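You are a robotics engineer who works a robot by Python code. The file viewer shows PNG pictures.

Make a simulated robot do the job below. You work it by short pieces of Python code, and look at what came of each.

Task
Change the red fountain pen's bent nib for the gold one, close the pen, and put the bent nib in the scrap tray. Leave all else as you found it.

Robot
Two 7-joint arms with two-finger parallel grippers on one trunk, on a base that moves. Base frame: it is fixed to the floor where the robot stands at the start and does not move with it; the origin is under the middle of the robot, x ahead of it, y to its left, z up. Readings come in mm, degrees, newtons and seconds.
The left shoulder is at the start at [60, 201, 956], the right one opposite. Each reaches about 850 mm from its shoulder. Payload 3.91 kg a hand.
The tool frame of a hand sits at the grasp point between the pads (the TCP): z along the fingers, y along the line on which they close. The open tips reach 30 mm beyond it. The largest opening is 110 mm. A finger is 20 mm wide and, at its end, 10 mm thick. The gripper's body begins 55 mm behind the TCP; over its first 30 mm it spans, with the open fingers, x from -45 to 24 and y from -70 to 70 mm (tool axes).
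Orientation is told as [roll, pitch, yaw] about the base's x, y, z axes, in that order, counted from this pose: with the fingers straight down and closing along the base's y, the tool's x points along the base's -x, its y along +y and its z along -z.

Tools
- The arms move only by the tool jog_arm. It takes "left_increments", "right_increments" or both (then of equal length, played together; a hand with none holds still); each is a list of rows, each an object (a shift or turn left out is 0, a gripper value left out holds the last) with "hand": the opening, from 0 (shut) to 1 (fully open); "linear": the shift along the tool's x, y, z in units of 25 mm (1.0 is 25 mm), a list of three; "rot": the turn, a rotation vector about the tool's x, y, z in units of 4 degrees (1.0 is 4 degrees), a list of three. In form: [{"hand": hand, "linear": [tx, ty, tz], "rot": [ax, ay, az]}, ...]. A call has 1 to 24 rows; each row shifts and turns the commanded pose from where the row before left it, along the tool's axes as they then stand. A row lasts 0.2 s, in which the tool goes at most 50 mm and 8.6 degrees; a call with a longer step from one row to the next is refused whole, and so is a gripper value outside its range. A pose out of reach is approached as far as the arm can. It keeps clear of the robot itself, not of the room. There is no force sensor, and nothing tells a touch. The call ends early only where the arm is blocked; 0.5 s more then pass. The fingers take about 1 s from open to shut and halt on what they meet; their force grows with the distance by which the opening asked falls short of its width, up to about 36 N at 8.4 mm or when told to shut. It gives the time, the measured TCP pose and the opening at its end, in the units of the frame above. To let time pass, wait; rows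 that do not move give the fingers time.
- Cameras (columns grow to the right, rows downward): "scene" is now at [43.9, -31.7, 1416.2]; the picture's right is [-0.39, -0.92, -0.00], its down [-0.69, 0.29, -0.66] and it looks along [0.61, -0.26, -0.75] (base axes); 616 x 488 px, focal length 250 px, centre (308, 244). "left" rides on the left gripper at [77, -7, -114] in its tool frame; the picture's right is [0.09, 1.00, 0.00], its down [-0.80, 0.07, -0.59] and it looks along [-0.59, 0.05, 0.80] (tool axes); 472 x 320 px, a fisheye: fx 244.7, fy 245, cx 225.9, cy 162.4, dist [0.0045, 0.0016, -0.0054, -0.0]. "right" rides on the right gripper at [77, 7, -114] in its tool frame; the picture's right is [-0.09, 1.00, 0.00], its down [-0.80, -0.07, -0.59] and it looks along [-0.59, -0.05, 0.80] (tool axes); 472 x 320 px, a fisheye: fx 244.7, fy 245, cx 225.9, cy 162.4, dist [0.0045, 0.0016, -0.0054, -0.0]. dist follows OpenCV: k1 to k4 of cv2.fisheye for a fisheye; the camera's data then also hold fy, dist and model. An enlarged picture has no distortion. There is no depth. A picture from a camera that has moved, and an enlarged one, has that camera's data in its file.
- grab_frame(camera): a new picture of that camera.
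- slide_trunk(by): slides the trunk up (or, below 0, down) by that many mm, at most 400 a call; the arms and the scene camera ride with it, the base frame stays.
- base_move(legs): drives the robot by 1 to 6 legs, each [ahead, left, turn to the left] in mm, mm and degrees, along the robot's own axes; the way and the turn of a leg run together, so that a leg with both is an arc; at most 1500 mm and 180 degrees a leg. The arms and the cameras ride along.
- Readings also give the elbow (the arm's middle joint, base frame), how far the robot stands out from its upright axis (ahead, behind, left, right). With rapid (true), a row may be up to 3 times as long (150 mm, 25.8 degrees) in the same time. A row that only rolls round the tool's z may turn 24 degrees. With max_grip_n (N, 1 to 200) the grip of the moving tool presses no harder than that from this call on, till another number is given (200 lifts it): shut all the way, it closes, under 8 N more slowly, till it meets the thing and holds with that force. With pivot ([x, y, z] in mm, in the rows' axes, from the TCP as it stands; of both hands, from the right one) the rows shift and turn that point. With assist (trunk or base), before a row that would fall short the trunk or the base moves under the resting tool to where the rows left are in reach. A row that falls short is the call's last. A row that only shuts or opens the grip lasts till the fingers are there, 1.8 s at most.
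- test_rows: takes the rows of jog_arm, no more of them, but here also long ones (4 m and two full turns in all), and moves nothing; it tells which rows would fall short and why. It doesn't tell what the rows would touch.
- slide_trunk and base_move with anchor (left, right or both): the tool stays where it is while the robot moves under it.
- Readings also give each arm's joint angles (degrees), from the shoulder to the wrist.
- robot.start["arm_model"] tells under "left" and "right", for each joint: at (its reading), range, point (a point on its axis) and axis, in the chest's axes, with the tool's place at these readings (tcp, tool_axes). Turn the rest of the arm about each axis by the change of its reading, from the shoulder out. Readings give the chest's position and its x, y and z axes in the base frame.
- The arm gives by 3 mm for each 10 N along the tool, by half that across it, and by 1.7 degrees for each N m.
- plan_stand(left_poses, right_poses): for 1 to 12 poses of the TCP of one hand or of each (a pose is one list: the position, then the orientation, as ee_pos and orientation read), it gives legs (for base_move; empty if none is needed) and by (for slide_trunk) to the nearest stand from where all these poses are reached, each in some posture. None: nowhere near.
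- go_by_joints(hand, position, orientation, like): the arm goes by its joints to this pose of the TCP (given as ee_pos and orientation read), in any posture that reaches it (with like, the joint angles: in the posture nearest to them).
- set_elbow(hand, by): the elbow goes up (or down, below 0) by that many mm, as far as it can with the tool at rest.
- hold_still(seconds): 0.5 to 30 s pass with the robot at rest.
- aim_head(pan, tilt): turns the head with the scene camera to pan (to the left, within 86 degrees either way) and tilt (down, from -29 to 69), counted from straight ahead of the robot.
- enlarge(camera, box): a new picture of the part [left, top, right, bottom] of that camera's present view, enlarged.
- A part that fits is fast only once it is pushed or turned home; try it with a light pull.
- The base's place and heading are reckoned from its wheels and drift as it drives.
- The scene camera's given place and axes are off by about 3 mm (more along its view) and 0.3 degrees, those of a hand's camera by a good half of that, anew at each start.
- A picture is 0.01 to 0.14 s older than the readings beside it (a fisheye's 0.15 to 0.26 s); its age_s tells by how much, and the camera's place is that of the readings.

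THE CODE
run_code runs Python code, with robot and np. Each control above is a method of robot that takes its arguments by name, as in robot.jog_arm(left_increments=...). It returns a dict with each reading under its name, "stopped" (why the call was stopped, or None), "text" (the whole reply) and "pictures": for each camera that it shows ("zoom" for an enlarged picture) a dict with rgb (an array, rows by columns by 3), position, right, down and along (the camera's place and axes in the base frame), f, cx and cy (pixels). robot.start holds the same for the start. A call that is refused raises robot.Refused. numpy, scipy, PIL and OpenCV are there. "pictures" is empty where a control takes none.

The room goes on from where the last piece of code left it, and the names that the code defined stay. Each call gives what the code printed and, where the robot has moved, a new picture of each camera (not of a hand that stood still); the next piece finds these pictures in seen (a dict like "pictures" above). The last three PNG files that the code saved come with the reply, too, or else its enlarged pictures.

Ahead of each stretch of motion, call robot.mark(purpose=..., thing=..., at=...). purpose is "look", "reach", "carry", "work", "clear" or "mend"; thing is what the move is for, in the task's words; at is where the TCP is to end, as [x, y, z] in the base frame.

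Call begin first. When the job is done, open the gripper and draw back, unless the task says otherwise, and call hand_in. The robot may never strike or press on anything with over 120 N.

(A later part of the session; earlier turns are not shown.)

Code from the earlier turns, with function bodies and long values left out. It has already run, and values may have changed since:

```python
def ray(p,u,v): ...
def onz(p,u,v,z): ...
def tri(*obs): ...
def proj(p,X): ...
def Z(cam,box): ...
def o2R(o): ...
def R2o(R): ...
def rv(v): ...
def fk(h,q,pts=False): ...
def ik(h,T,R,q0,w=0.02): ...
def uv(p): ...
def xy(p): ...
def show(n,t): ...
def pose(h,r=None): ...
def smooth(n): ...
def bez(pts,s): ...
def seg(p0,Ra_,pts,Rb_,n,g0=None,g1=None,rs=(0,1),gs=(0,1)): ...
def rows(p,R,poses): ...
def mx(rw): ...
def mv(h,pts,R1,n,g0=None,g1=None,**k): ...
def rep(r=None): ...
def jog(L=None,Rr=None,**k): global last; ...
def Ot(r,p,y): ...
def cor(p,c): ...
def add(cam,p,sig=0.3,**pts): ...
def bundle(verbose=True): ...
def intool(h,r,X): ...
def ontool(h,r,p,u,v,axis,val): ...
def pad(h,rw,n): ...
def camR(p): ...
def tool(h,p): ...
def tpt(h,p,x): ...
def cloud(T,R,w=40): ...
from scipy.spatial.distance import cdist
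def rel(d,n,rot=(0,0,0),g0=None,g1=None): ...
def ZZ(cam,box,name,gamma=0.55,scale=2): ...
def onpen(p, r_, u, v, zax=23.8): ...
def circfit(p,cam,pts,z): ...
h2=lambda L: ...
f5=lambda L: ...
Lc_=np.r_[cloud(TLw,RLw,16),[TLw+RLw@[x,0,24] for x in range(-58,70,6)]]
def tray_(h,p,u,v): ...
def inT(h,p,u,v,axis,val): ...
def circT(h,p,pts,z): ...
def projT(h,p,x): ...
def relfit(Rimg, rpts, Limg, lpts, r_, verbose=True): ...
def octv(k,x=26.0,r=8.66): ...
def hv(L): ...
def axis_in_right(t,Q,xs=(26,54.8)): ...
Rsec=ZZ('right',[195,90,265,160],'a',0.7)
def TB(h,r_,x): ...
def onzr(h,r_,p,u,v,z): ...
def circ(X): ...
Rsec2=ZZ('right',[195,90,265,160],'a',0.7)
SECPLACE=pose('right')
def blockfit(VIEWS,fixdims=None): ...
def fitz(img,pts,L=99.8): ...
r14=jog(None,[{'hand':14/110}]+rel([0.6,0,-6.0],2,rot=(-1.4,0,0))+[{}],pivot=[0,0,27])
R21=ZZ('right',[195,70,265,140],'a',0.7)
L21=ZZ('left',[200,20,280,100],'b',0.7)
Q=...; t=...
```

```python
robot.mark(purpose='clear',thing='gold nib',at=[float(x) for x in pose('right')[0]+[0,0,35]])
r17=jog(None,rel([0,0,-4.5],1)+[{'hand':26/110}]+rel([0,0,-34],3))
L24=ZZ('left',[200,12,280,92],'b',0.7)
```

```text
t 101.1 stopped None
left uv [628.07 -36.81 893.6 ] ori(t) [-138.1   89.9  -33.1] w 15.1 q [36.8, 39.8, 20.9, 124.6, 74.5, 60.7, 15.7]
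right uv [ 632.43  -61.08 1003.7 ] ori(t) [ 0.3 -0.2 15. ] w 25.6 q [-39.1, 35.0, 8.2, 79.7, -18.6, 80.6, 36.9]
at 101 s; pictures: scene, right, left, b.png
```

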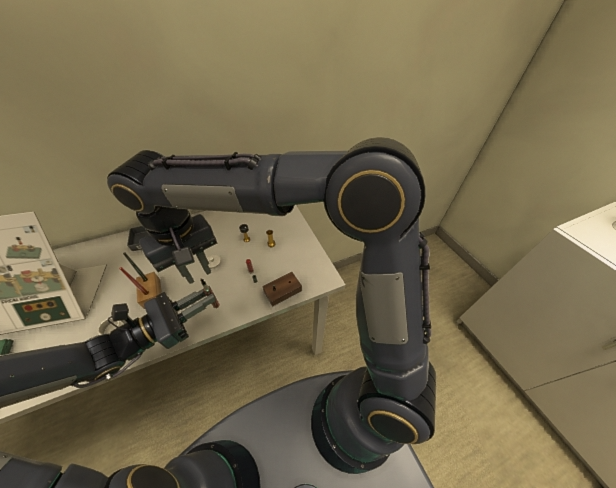

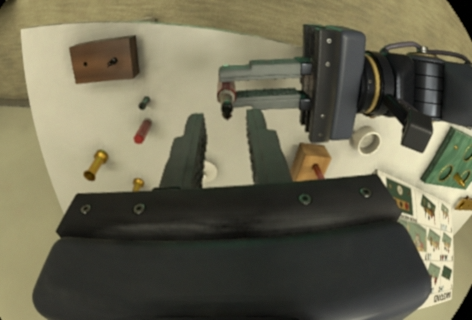

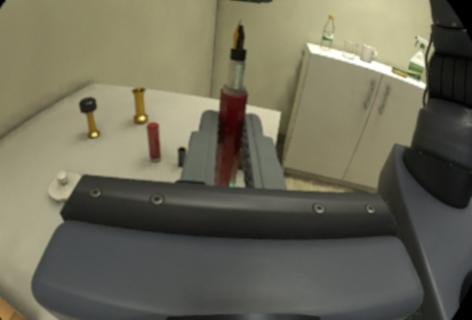

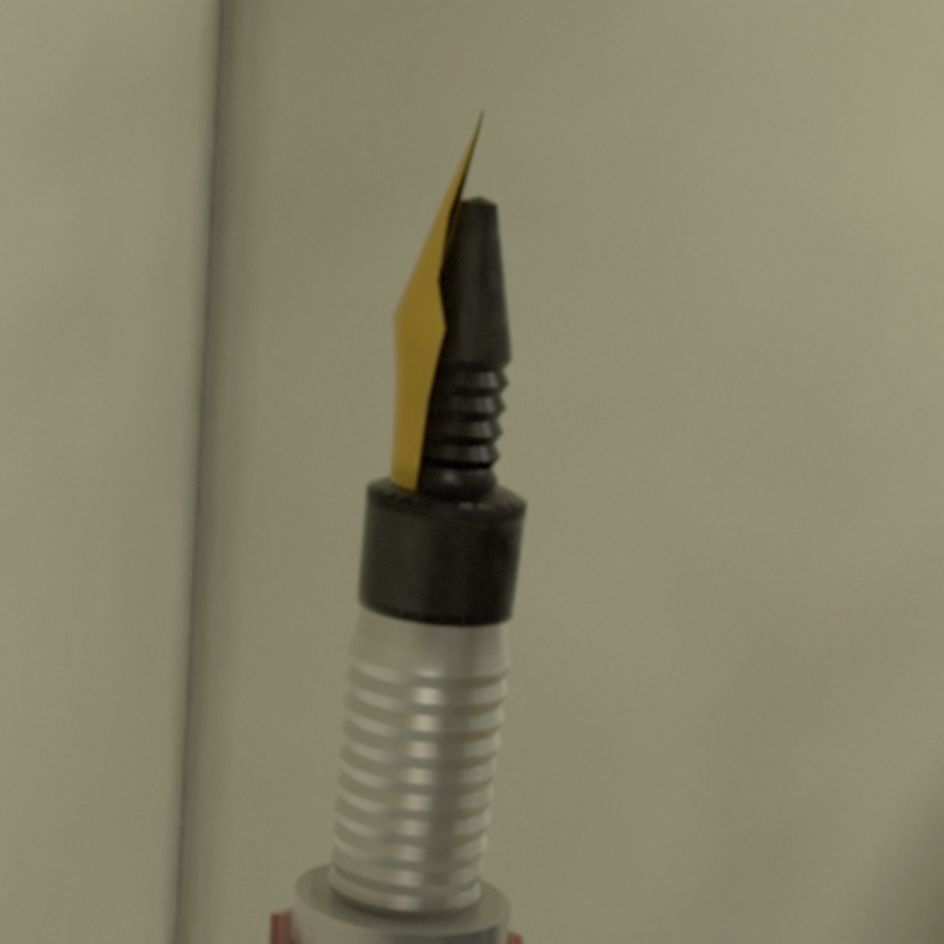

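```python
p,R=pose('right');SEC=uv(SECPLACE[0])[:2]
Rp=seg(p,R,[xy([690,-140,1030]),xy([*SEC,950]),xy([*SEC,825])],Ot(0,0,15),10)+[(xy([*SEC,z]),Ot(0,0,15),None) for z in (812,805,803)]
Rr=rows(p,R,Rp);print(mx(Rr))
print([int(cdist(Lc_,cloud(b_[0],b_[1],26)).min()) for b_ in Rp])
robot.mark(purpose='reach',thing='grip section of the pen',at=[float(x) for x in xy([*SEC,798])])
r18=jog(None,Rr,max_grip_n=200)
R25=ZZ('right',[195,90,265,160],'a',0.7)
```

```text
(np.float64(33.6), np.float64(0.0))
[18, 26, 45, 66, 71, 58, 54, 60, 52, 53, 51, 51, 51]
t 104.1 stopped None
left uv [628.13 -37.   893.6 ] ori(t) [-127.    89.9  -22. ] w 15.1 q [36.8, 39.7, 20.9, 124.7, 74.5, 60.8, 15.7]
right uv [ 719.56 -178.25  802.1 ] ori(t) [-0.1  0.  15. ] w 25.6 q [-19.7, 47.1, 0.5, 90.8, -24.8, 52.0, 22.2]
at 104 s; pictures: scene, right, left, a.png
```

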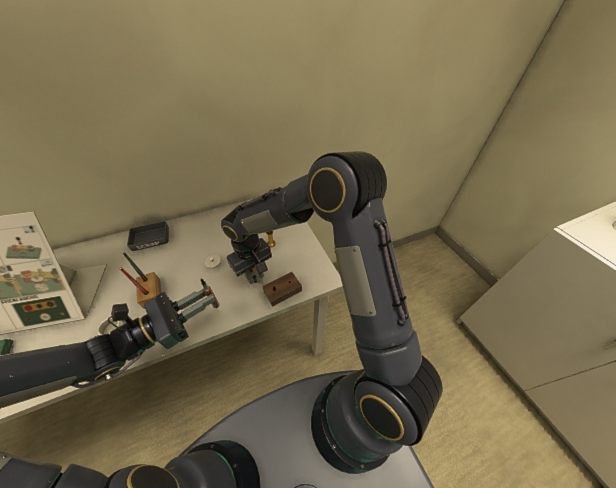

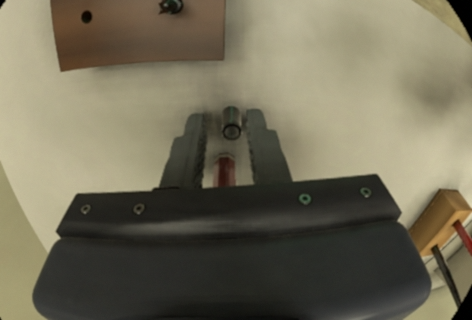

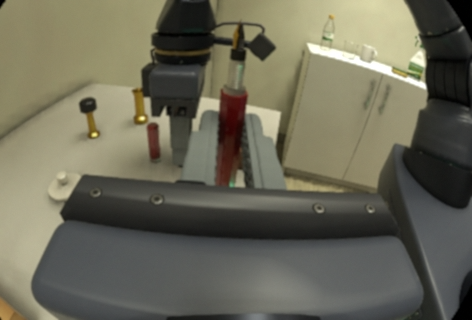

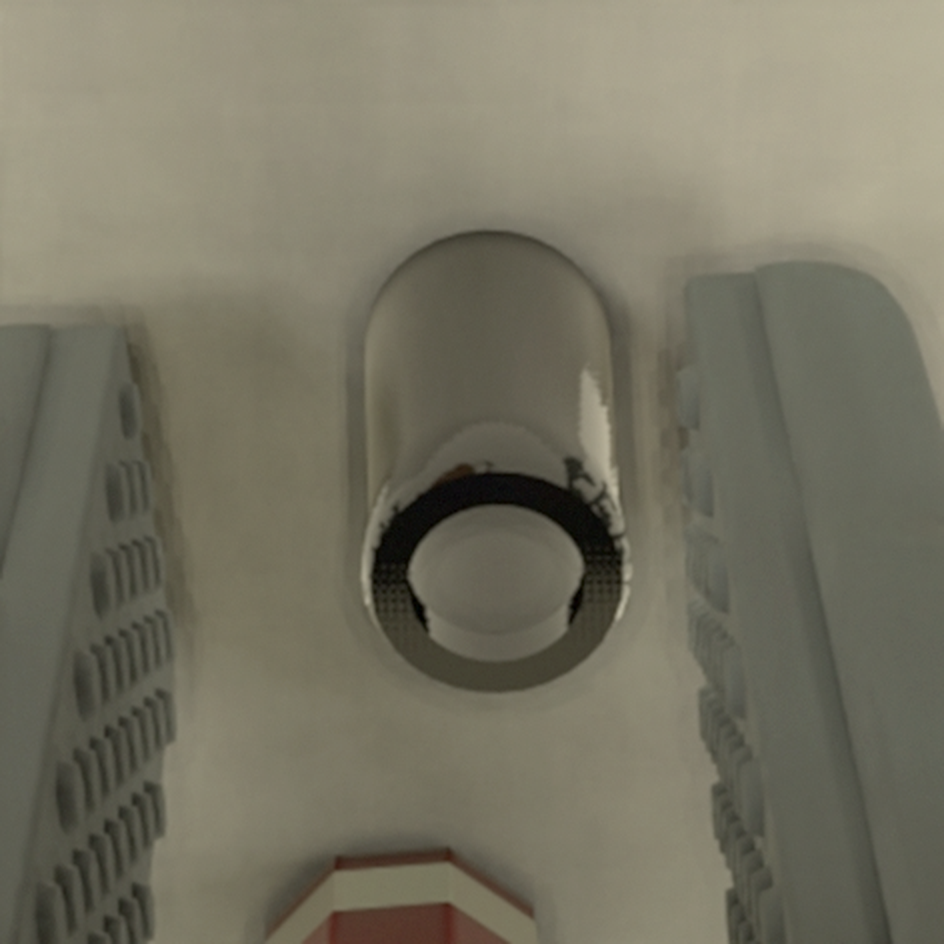

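```python
print('held',circT('right',Rsec,h2([(293,668),(325,595),(422,559),(515,592),(551,668),(515,745),(422,780),(328,745)]),12.8))
print('released',circT('right',Rsec2,h2([(291,650),(322,578),(419,542),(512,575),(548,650),(512,727),(420,762),(326,727)]),13.8))
for z in (16,17,18): print(z,circT('right',R25,h2([(371,582),(402,510),(496,473),(588,506),(623,582),(590,657),(497,692),(405,657)]),z))
```

```text
held (array([-0.89,  0.03]), np.float64(11.84), 0.02)
released (array([-0.54, -0.06]), np.float64(11.81), 0.03)
16 (array([1.53, 3.74]), np.float64(11.62), 0.04)
17 (array([0.95, 3.72]), np.float64(11.71), 0.04)
18 (array([0.38, 3.7 ]), np.float64(11.8), 0.04)
at 104 s; pictures: none, as the robot has not moved
```

```python
r19=jog(None,rel([0.8,3.6,4.0],2,g0=26,g1=20)+[{},{},{'hand':0}])
R26=ZZ('right',[195,90,265,160],'a',0.7)
```

```text
t 105.6 stopped None
left uv [628.13 -37.   893.6 ] ori(t) [-129.    89.9  -24.1] w 15.1 q [36.8, 39.7, 20.9, 124.7, 74.5, 60.8, 15.7]
right uv [ 717.06 -173.73  799.1 ] ori(t) [-0.3  0.4 15.1] w 12.0 q [-20.2, 47.6, 0.5, 90.8, -24.8, 51.7, 22.8]
at 106 s; pictures: scene, right, a.png
```

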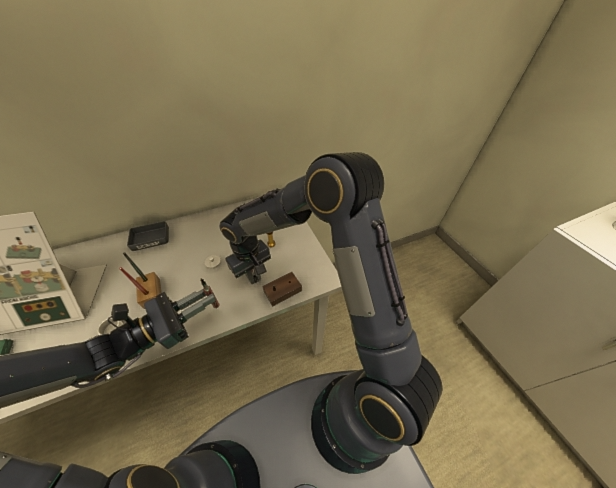

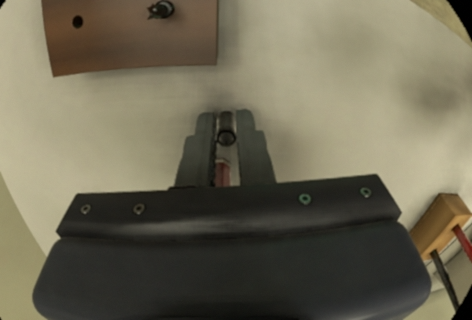

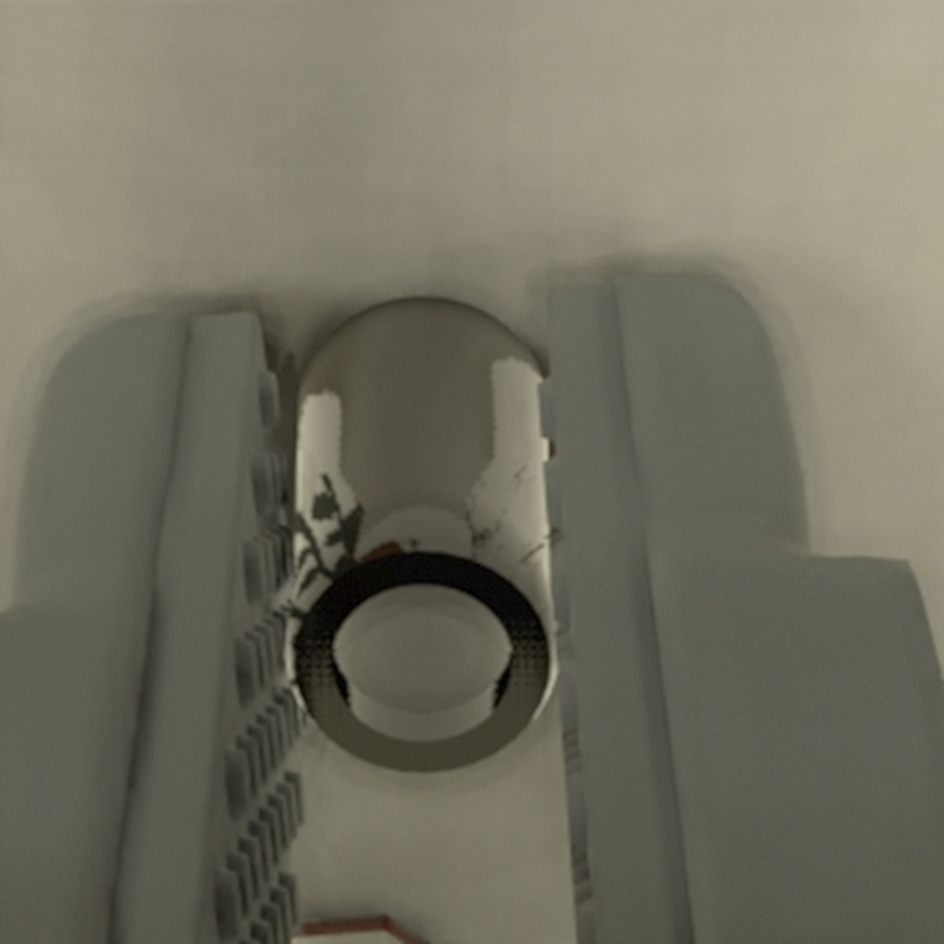

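```python
p,R=pose('right');AX=np.array([634.3,-60.8])
Rp=[(p+[0,0,6],R,None),(p+[0,0,22],R,None)]+seg(p+[0,0,22],R,[xy([717,-174,1020]),xy([650,-85,1070]),xy([*AX,1045]),xy([*AX,1018])],Ot(0,0,15),13)+[(xy([*AX,z]),Ot(0,0,15),None) for z in (1011,1007)]
Rr=rows(p,R,Rp);print(mx(Rr))
print([int(cdist(Lc_,np.r_[cloud(b_[0],b_[1],12),[b_[0]-[0,0,40]]]).min()) for b_ in Rp])
robot.mark(purpose='carry',thing='grip section of the pen',at=[float(x) for x in xy([*AX,1007])])
r20=jog(None,Rr)
R27=ZZ('right',[195,60,265,130],'a',0.7);L27=ZZ('left',[200,0,280,80],'b',0.7)
```

```text
(np.float64(42.5), np.float64(0.0))
[49, 50, 51, 54, 54, 74, 72, 60, 55, 49, 41, 35, 28, 21, 16, 10, 6]
t 109.4 stopped None
left uv [628.16 -36.77 893.6 ] ori(t) [-135.9   89.8  -30.8] w 15.1 q [36.8, 39.8, 20.9, 124.7, 74.5, 60.7, 15.7]
right uv [ 635.27  -58.66 1006.9 ] ori(t) [ 0.  -0.2 15. ] w 11.9 q [-40.0, 35.4, 6.8, 78.3, -17.8, 81.5, 36.1]
at 109 s; pictures: scene, right, left, a.png, b.png
```

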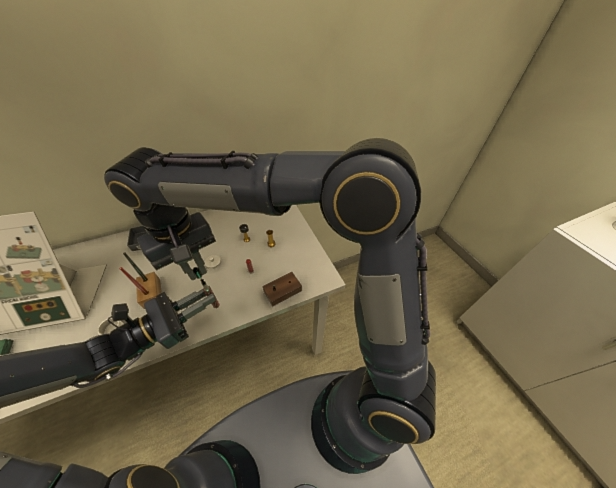

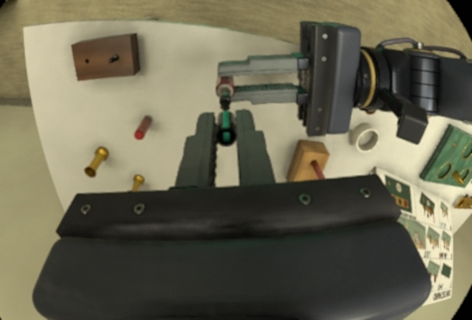

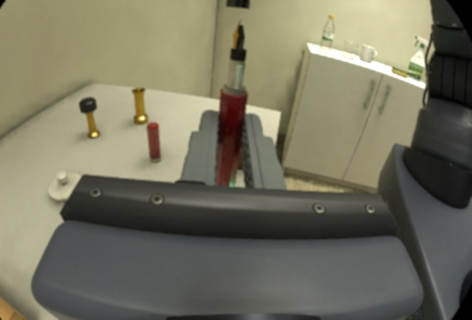

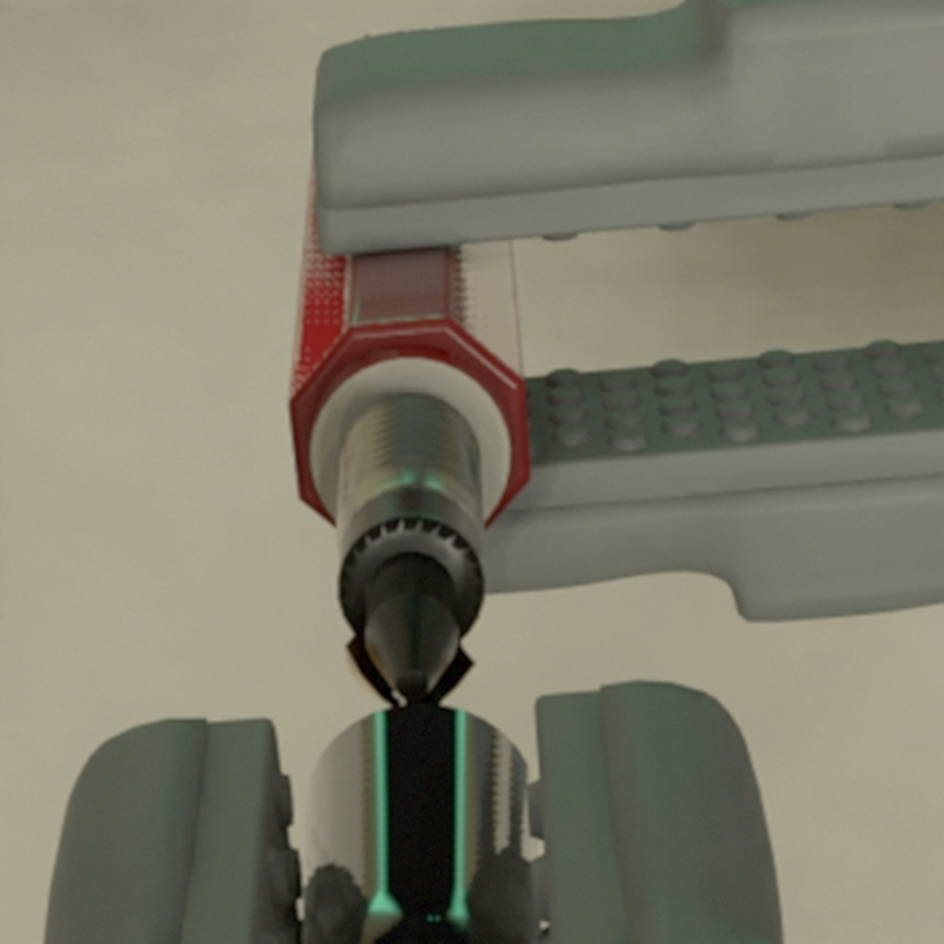

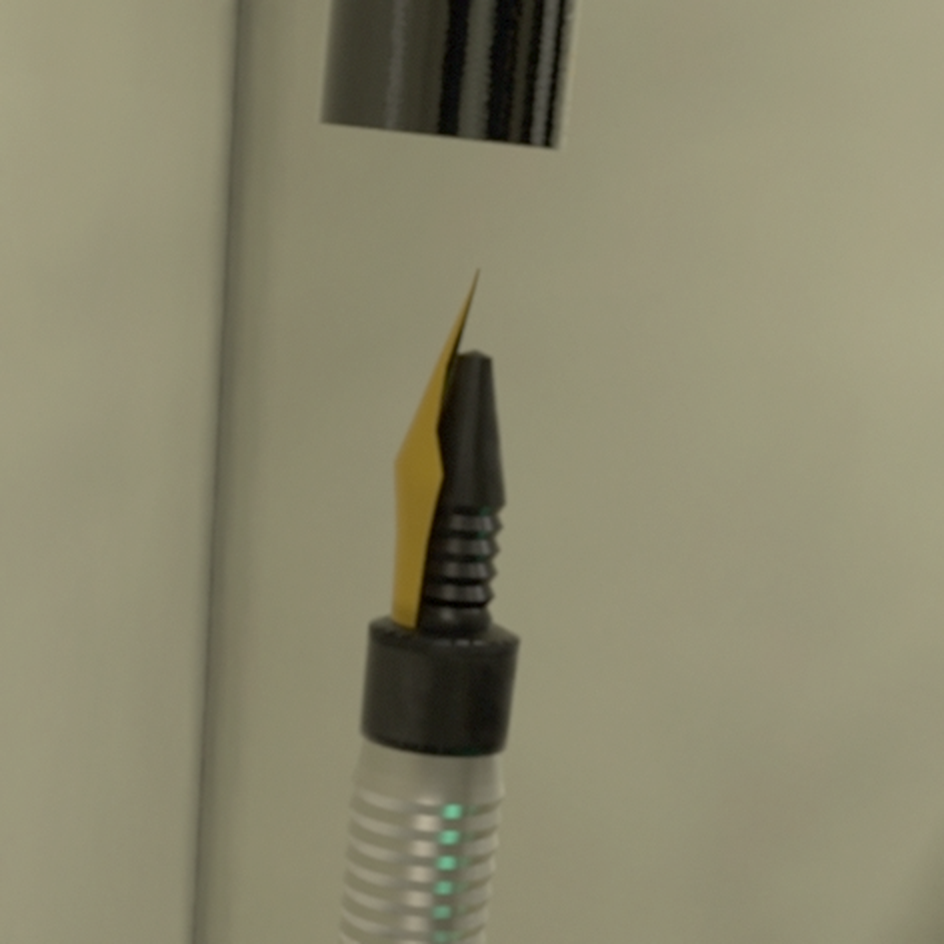

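```python
for n,(u,v) in dict(secL=(321,123),secR=(561,149),secL2=(330,0),secR2=(578,0),tip=(480,268),colL=(369,627),colR=(520,642)).items(): print(n,onpen(L27,0,u/2,v/2))
print('sec in right: top',circT('right',R26,h2([(295,662),(326,588),(422,551),(514,585),(550,662),(515,738),(422,772),(329,738)]),13.5))
print('base',circT('right',R26,h2([(298,390),(335,330),(422,296),(500,320),(545,375)]),39.5))
t,Q=relfit(R27,hv([(octv(2),300,498),(octv(1),290,404),(octv(0),350,327),(octv(7),454,318),(octv(6),525,383),(octv(5),530,479)]),L27,hv([([-1.0,0.05,39.5],441,136)]),r20)
print(t,axis_in_right(t,Q,(26,45.8,69)),Q.T@[100,0,0])
```

```text
secL [74.9 -9.5 23.8]
secR [74.93  3.08 23.8 ]
secL2 [79.92 -9.49 23.8 ]
secR2 [81.05  2.98 23.8 ]
tip [69.43 -0.45 23.8 ]
colL [51.5 -4.6 23.8]
colR [51.49  4.32 23.8 ]
sec in right: top (array([-0.92,  0.05]), np.float64(11.82), 0.02)
base (array([-1.39,  0.14]), np.float64(13.5), 0.03)
corr [ 1.09 -0.73  0.37  0.08  0.04  0.06] maxres 1.5400898964403502
[114.33  -2.17  23.64] [array([ 2.25, -0.33, 88.32]), array([ 2.21, -0.29, 68.52]), array([ 2.16, -0.25, 45.32])] [  -0.21    0.19 -100.  ]
at 109 s; pictures: none, as the robot has not moved
```

```python
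robot.mark(purpose='work',thing='grip section of the pen',at=[float(x) for x in xy([*AX,966])])
r21=jog(None,rel([3.0,-0.4,3],2)+rel([0,0,8],3)+[{}])
R28=ZZ('right',[195,60,265,130],'a',0.7);L28=ZZ('left',[200,0,280,80],'b',0.7)
```

```text
t 110.8 stopped None
left uv [628.16 -36.77 893.6 ] ori(t) [-135.    89.8  -30.1] w 15.1 q [36.8, 39.8, 20.9, 124.7, 74.5, 60.7, 15.7]
right uv [633.06 -61.06 996.2 ] ori(t) [ 0.1 -0.2 15. ] w 11.9 q [-39.8, 35.2, 6.6, 80.7, -18.0, 79.2, 36.4]
at 111 s; pictures: scene, right, a.png, b.png
```

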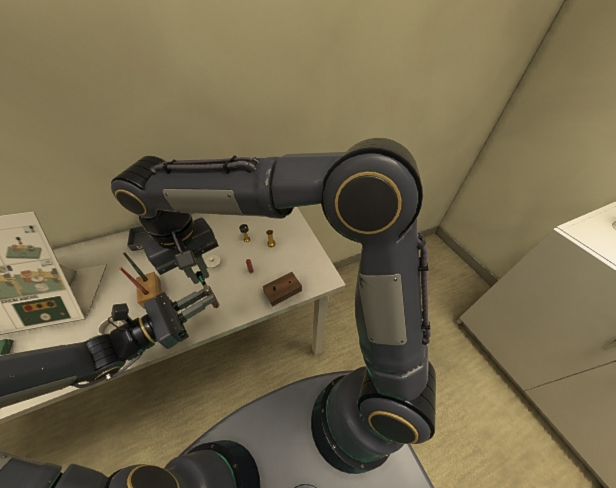

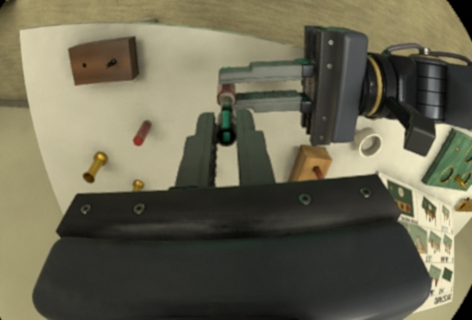

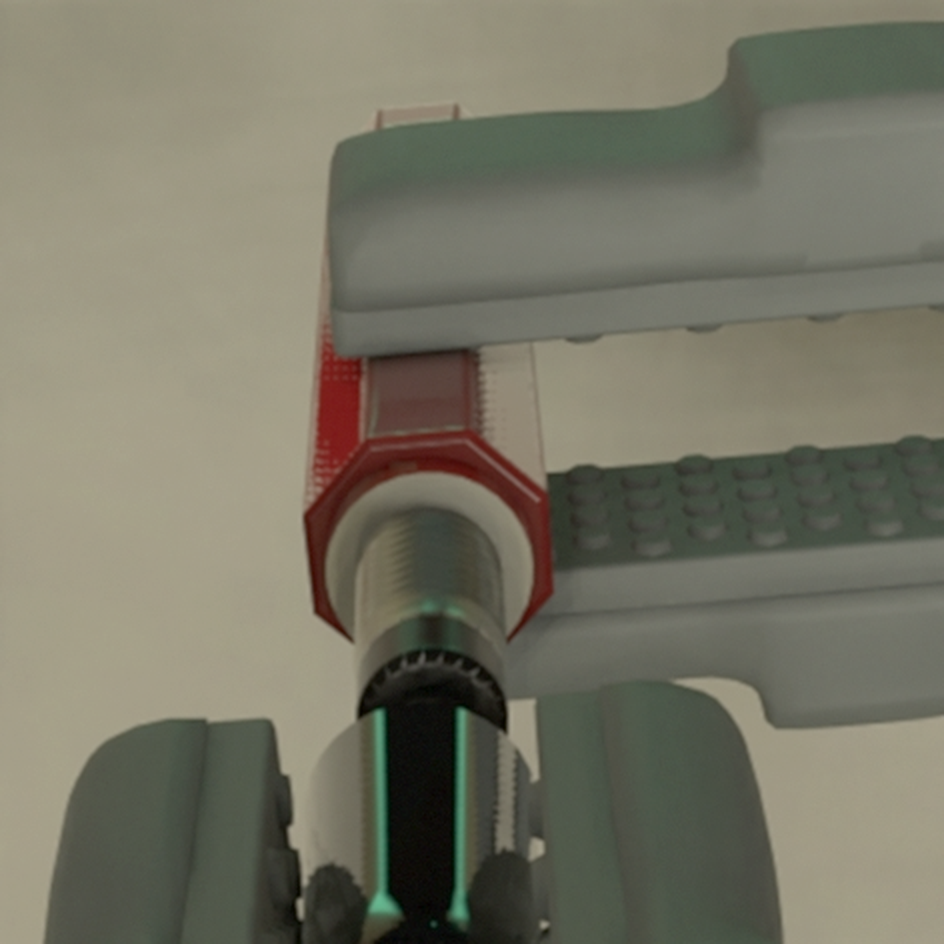

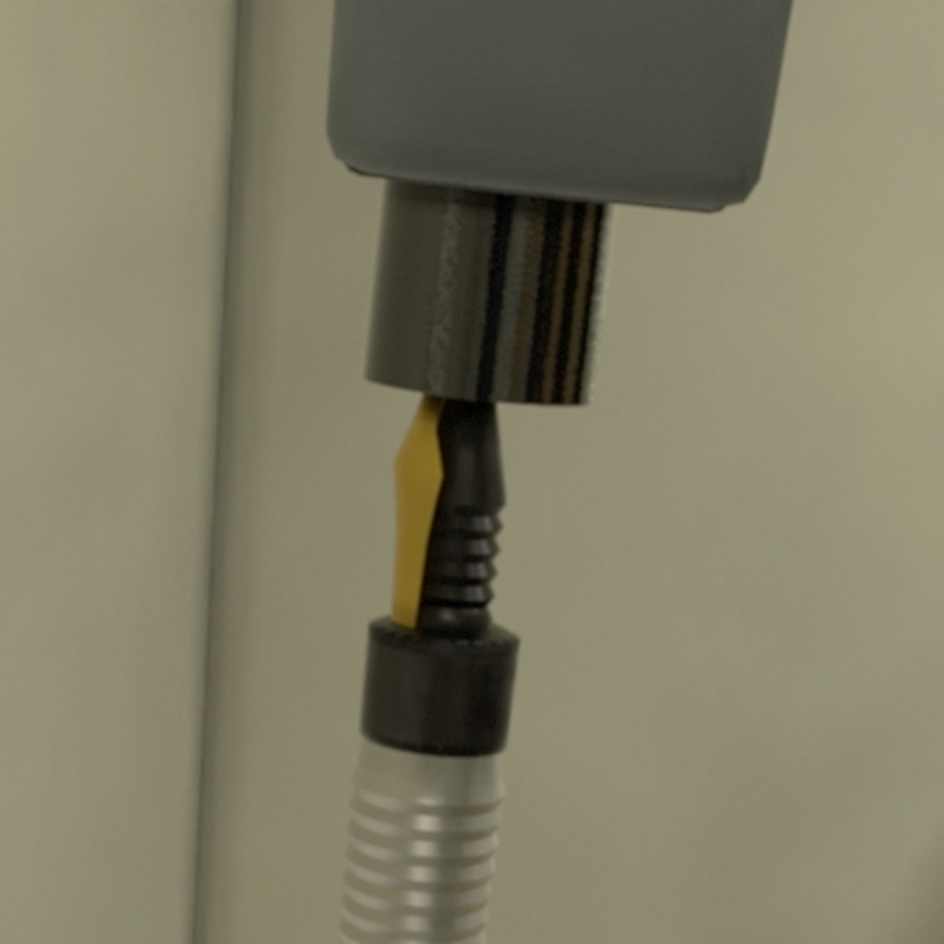

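```python
for n,(u,v) in dict(secL=(366,378),secR=(592,402)).items(): print(n,onpen(L28,0,u/2,v/2))
t,Q=relfit(R28,hv([(octv(2),314,612),(octv(1),304,514),(octv(0),367,438),(octv(7),475,430),(octv(6),548,495),(octv(5),554,594)]),L28,hv([([-1.1,0.1,39.5],479,390)]),r21)
print(t,axis_in_right(t,Q,(26,45.8,62)),Q.T@[100,0,0])
print('collar',circT('right',R28,h2([(358,716),(378,673),(433,649),(486,670),(508,718)]),t[0]-51.6))
```

```text
secL [63.87 -6.03 23.8 ]
secR [63.85  6.55 23.8 ]
corr [ 0.67  0.1  -0.25  0.1  -0.   -0.01] maxres 1.4524356005006864
[103.21   1.35  24.73] [array([-1.38,  0.6 , 77.21]), array([-1.4 ,  0.69, 57.41]), array([-1.41,  0.75, 41.21])] [  -0.09    0.42 -100.  ]
collar (array([-1.29,  0.68]), np.float64(8.84), 0.02)
at 111 s; pictures: none, as the robot has not moved
```

```python
r22=jog(None,rel([-0.3,0.6,2],1)+rel([0,0,7.5],3)+[{}])
R29=ZZ('right',[195,60,265,130],'a',0.7);L29=ZZ('left',[200,0,280,80],'b',0.7)
```

```text
t 111.9 stopped None
left uv [628.16 -36.77 893.6 ] ori(t) [-135.8   89.8  -30.7] w 15.1 q [36.8, 39.8, 20.9, 124.7, 74.5, 60.7, 15.7]
right uv [633.86 -61.2  986.4 ] ori(t) [ 0.1 -0.2 15. ] w 11.9 q [-39.6, 35.7, 6.5, 81.8, -18.1, 77.7, 36.6]
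at 112 s; pictures: scene, right, a.png, b.png
```

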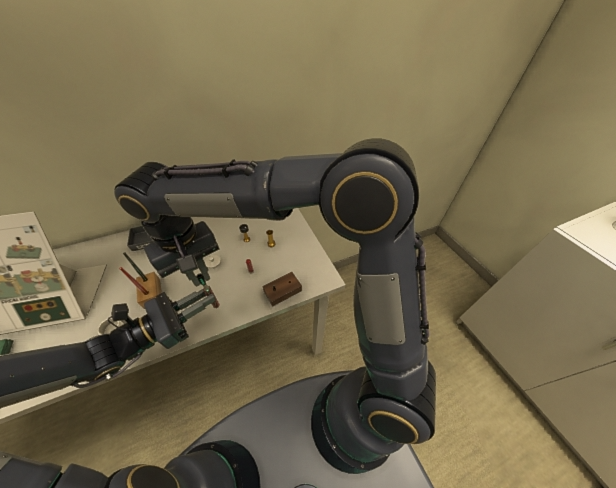

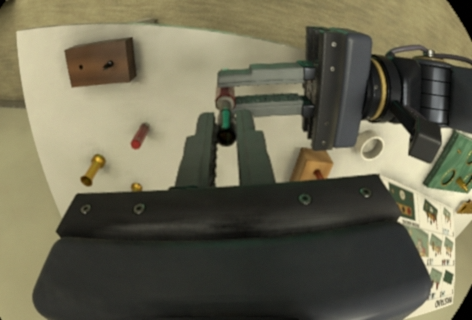

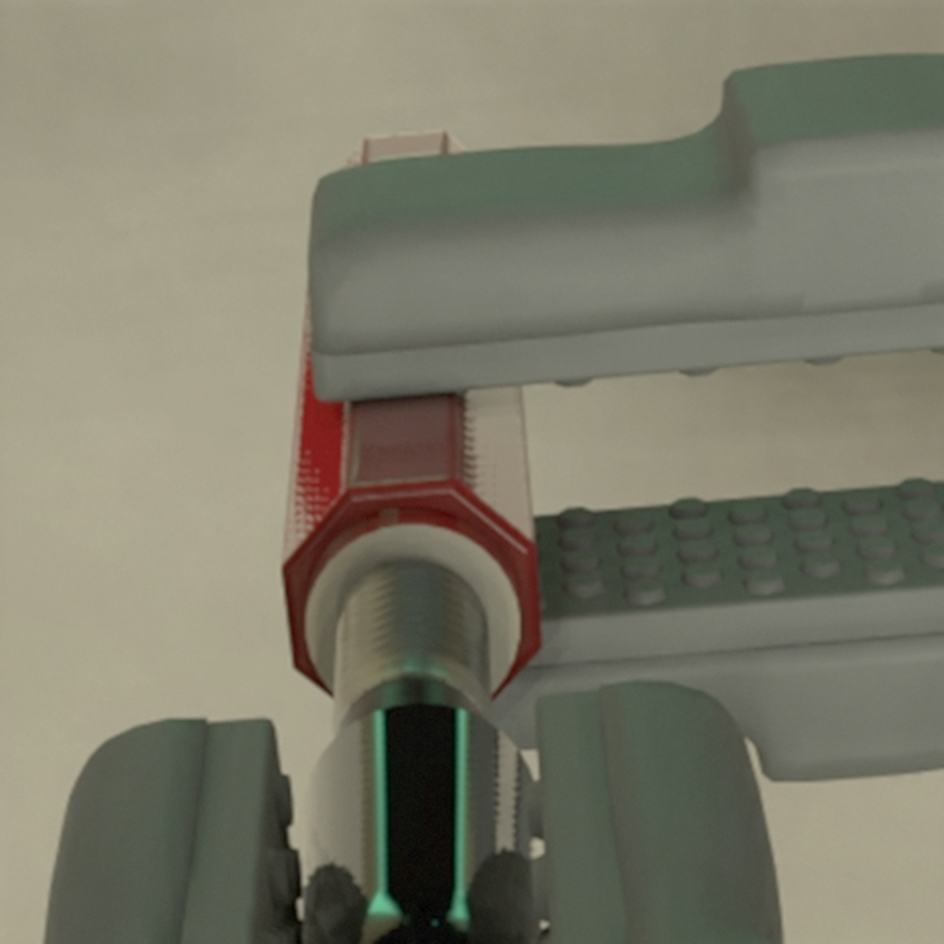

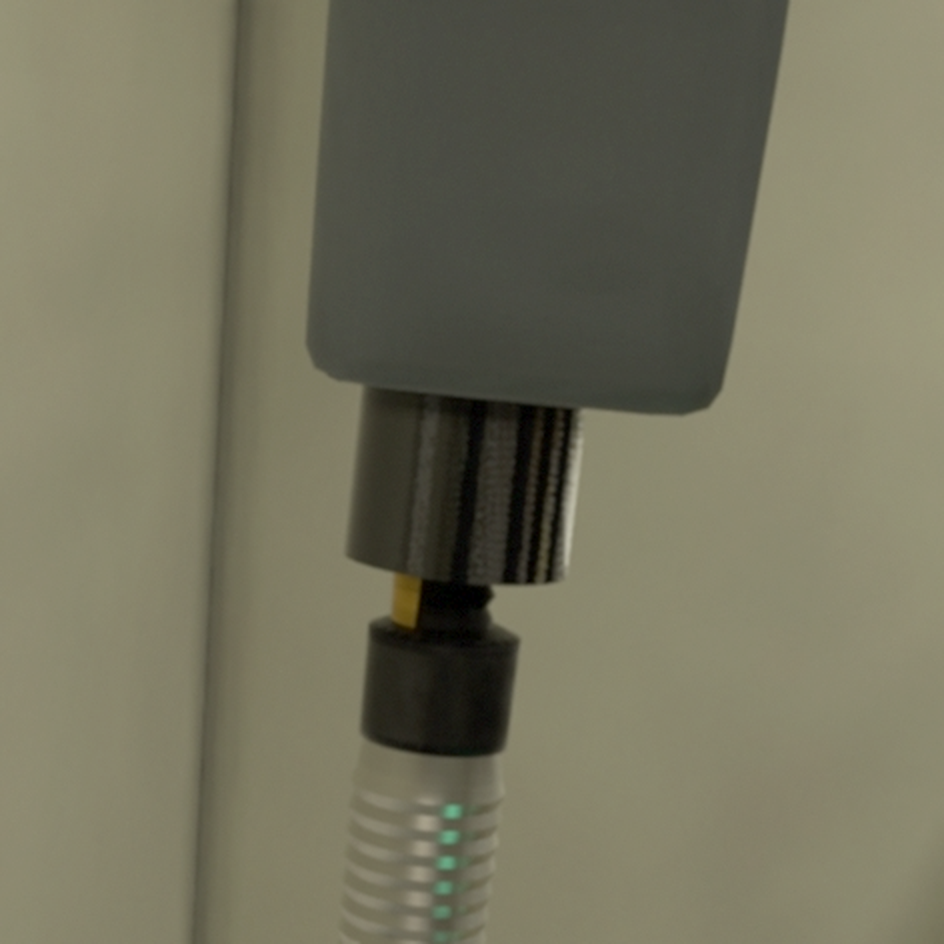

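```python
print(onpen(L29,0,346/2,556/2),onpen(L29,0,567/2,578/2))
r23=jog(None,rel([-0.3,-0.35,1],1)+rel([0,0,11],4)+[{}])
R30=ZZ('right',[195,90,265,160],'a',0.7);L30=ZZ('left',[200,40,270,110],'b',0.7)
```

```text
[55.07 -6.29 23.8 ] [55.08  6.54 23.8 ]
t 113.4 stopped None
left uv [628.01 -36.94 893.6 ] ori(t) [-117.5   89.8  -12.6] w 15.1 q [36.8, 39.8, 20.9, 124.7, 74.5, 60.7, 15.7]
right uv [633.6  -61.08 974.5 ] ori(t) [ 0.1 -0.3 15. ] w 11.9 q [-39.3, 36.0, 6.3, 83.4, -18.3, 75.7, 36.7]
at 113 s; pictures: scene, right, left, a.png, b.png
```

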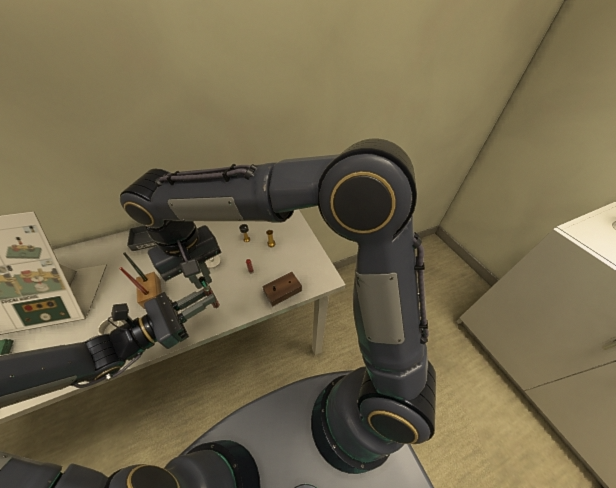

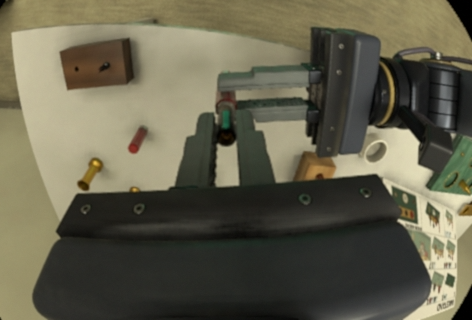

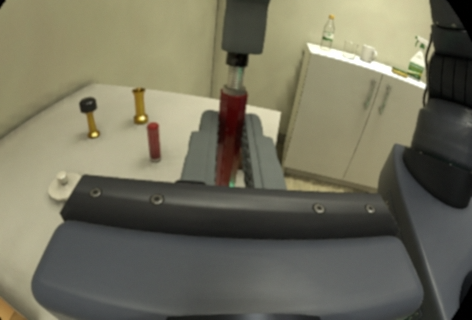

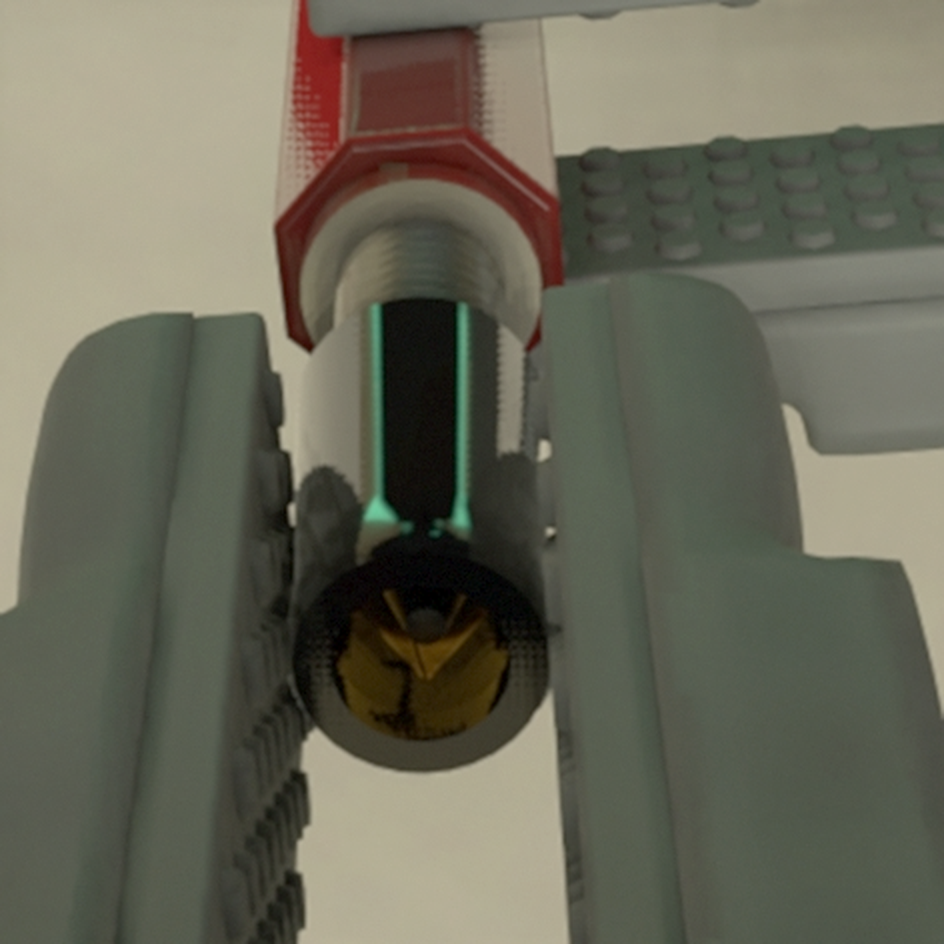

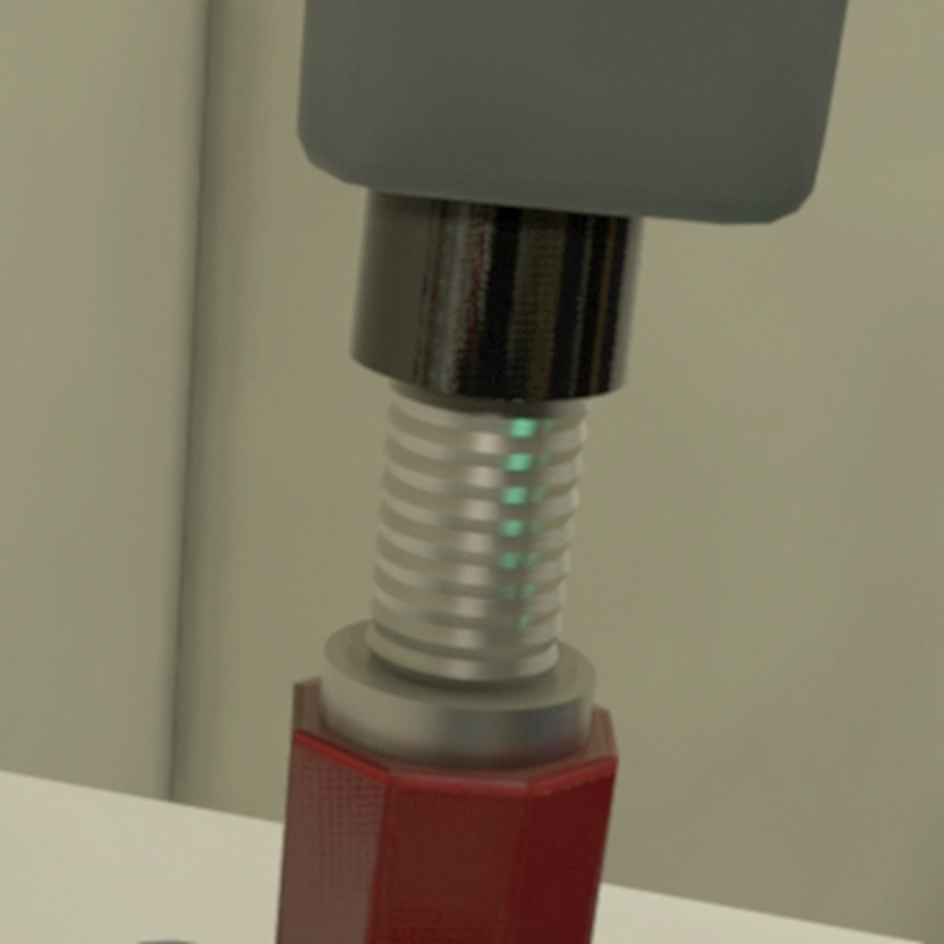

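```python
def gap(img,v,u=460): return round(float(onpen(img,0,u/2,v/2,17.1)[0]-29.36),2)
print(gap(L30,398,480))
r24=jog(None,rel([0,0,11.3],4)+[{}])
R31=ZZ('right',[195,90,265,160],'a',0.7);L31=ZZ('left',[200,40,270,110],'b',0.7)
```

```text
13.6
t 114.5 stopped None
left uv [628.   -36.62 892.2 ] ori(t) [-61.   89.7  44.1] w 15.1 q [36.8, 39.8, 20.8, 124.6, 74.4, 60.7, 15.7]
right uv [633.55 -60.35 964.  ] ori(t) [ 0.1 -0.2 15. ] w 11.9 q [-38.0, 36.7, 7.8, 84.4, -19.3, 74.4, 37.6]
at 115 s; pictures: scene, right, left, a.png, b.png
```

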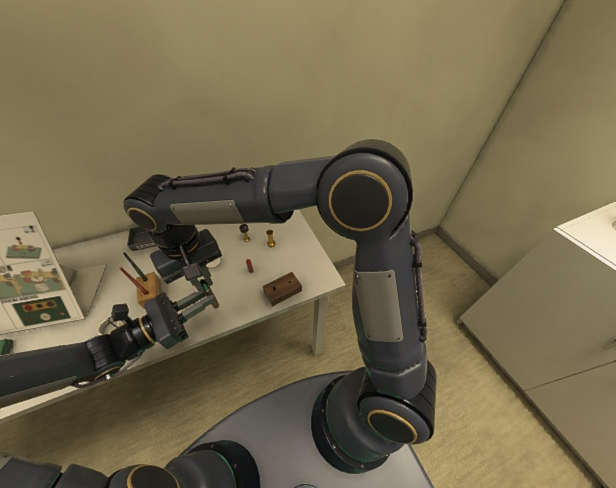

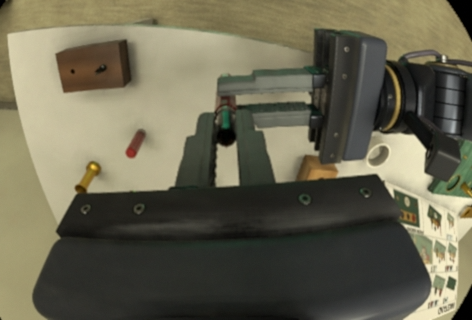

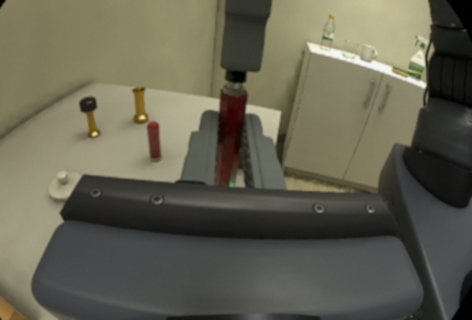

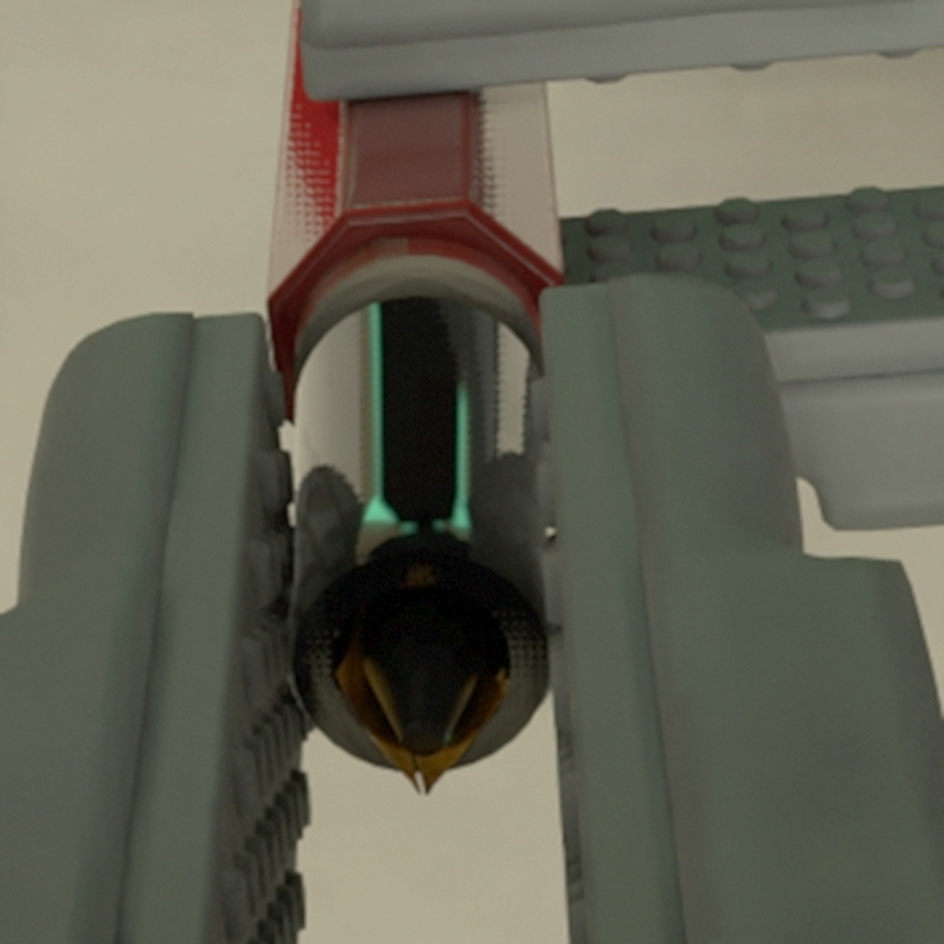

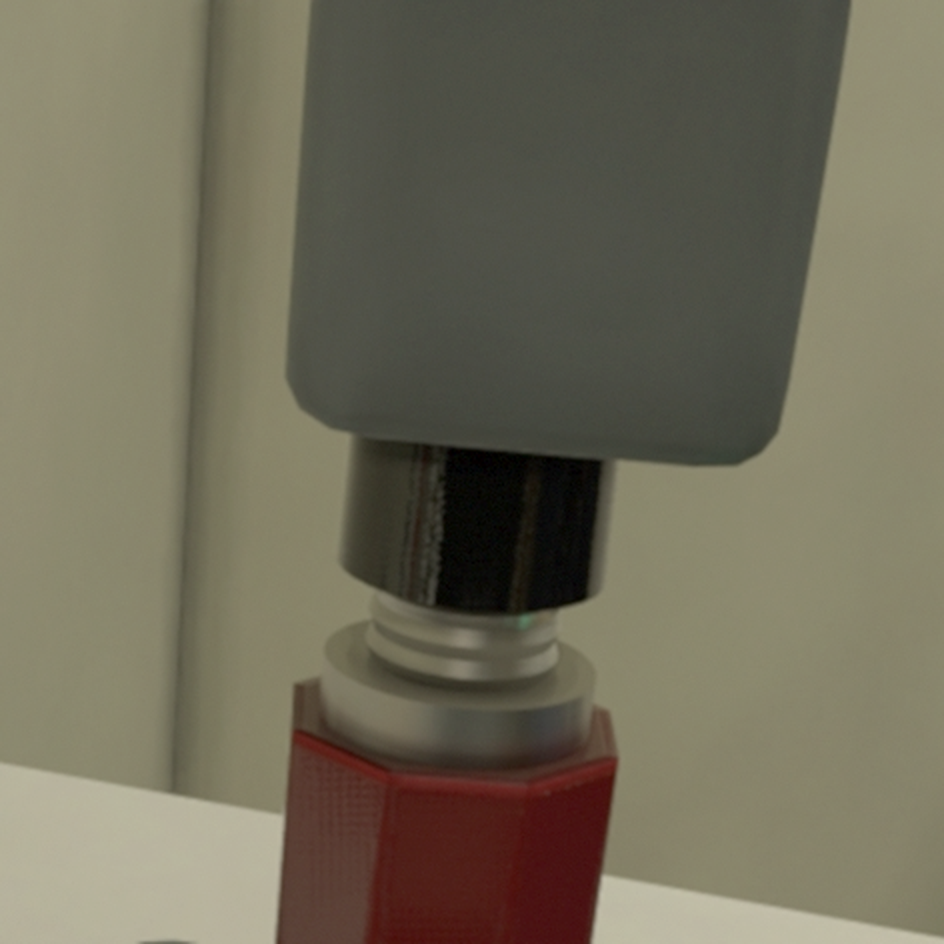

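```python
print(gap(L31,611))
robot.mark(purpose='work',thing='grip section of the pen',at=[float(x) for x in pose('right')[0]-[0,0,0.5]])
r25=jog(None,[{'linear':[0,0,0.55/7/25],'rot':[0,0,a/4]} for a in [10,18,22,22,22,22,19]],pivot=[-1.0,0.1,0])
R32=ZZ('right',[195,90,265,160],'a',0.7);L32=ZZ('left',[200,40,270,110],'b',0.7)
```

```text
4.26
t 116.5 stopped None
left uv [628.28 -36.52 892.5 ] ori(t) [-79.4  89.9  25.6] w 15.1 q [36.8, 39.8, 20.8, 124.6, 74.5, 60.7, 15.7]
right uv [634.4  -60.36 964.2 ] ori(t) [   0.     0.1 -120. ] w 11.9 q [-58.4, 38.8, -23.5, 83.9, -1.2, 72.0, 158.6]
at 116 s; pictures: scene, right, left, a.png, b.png
```

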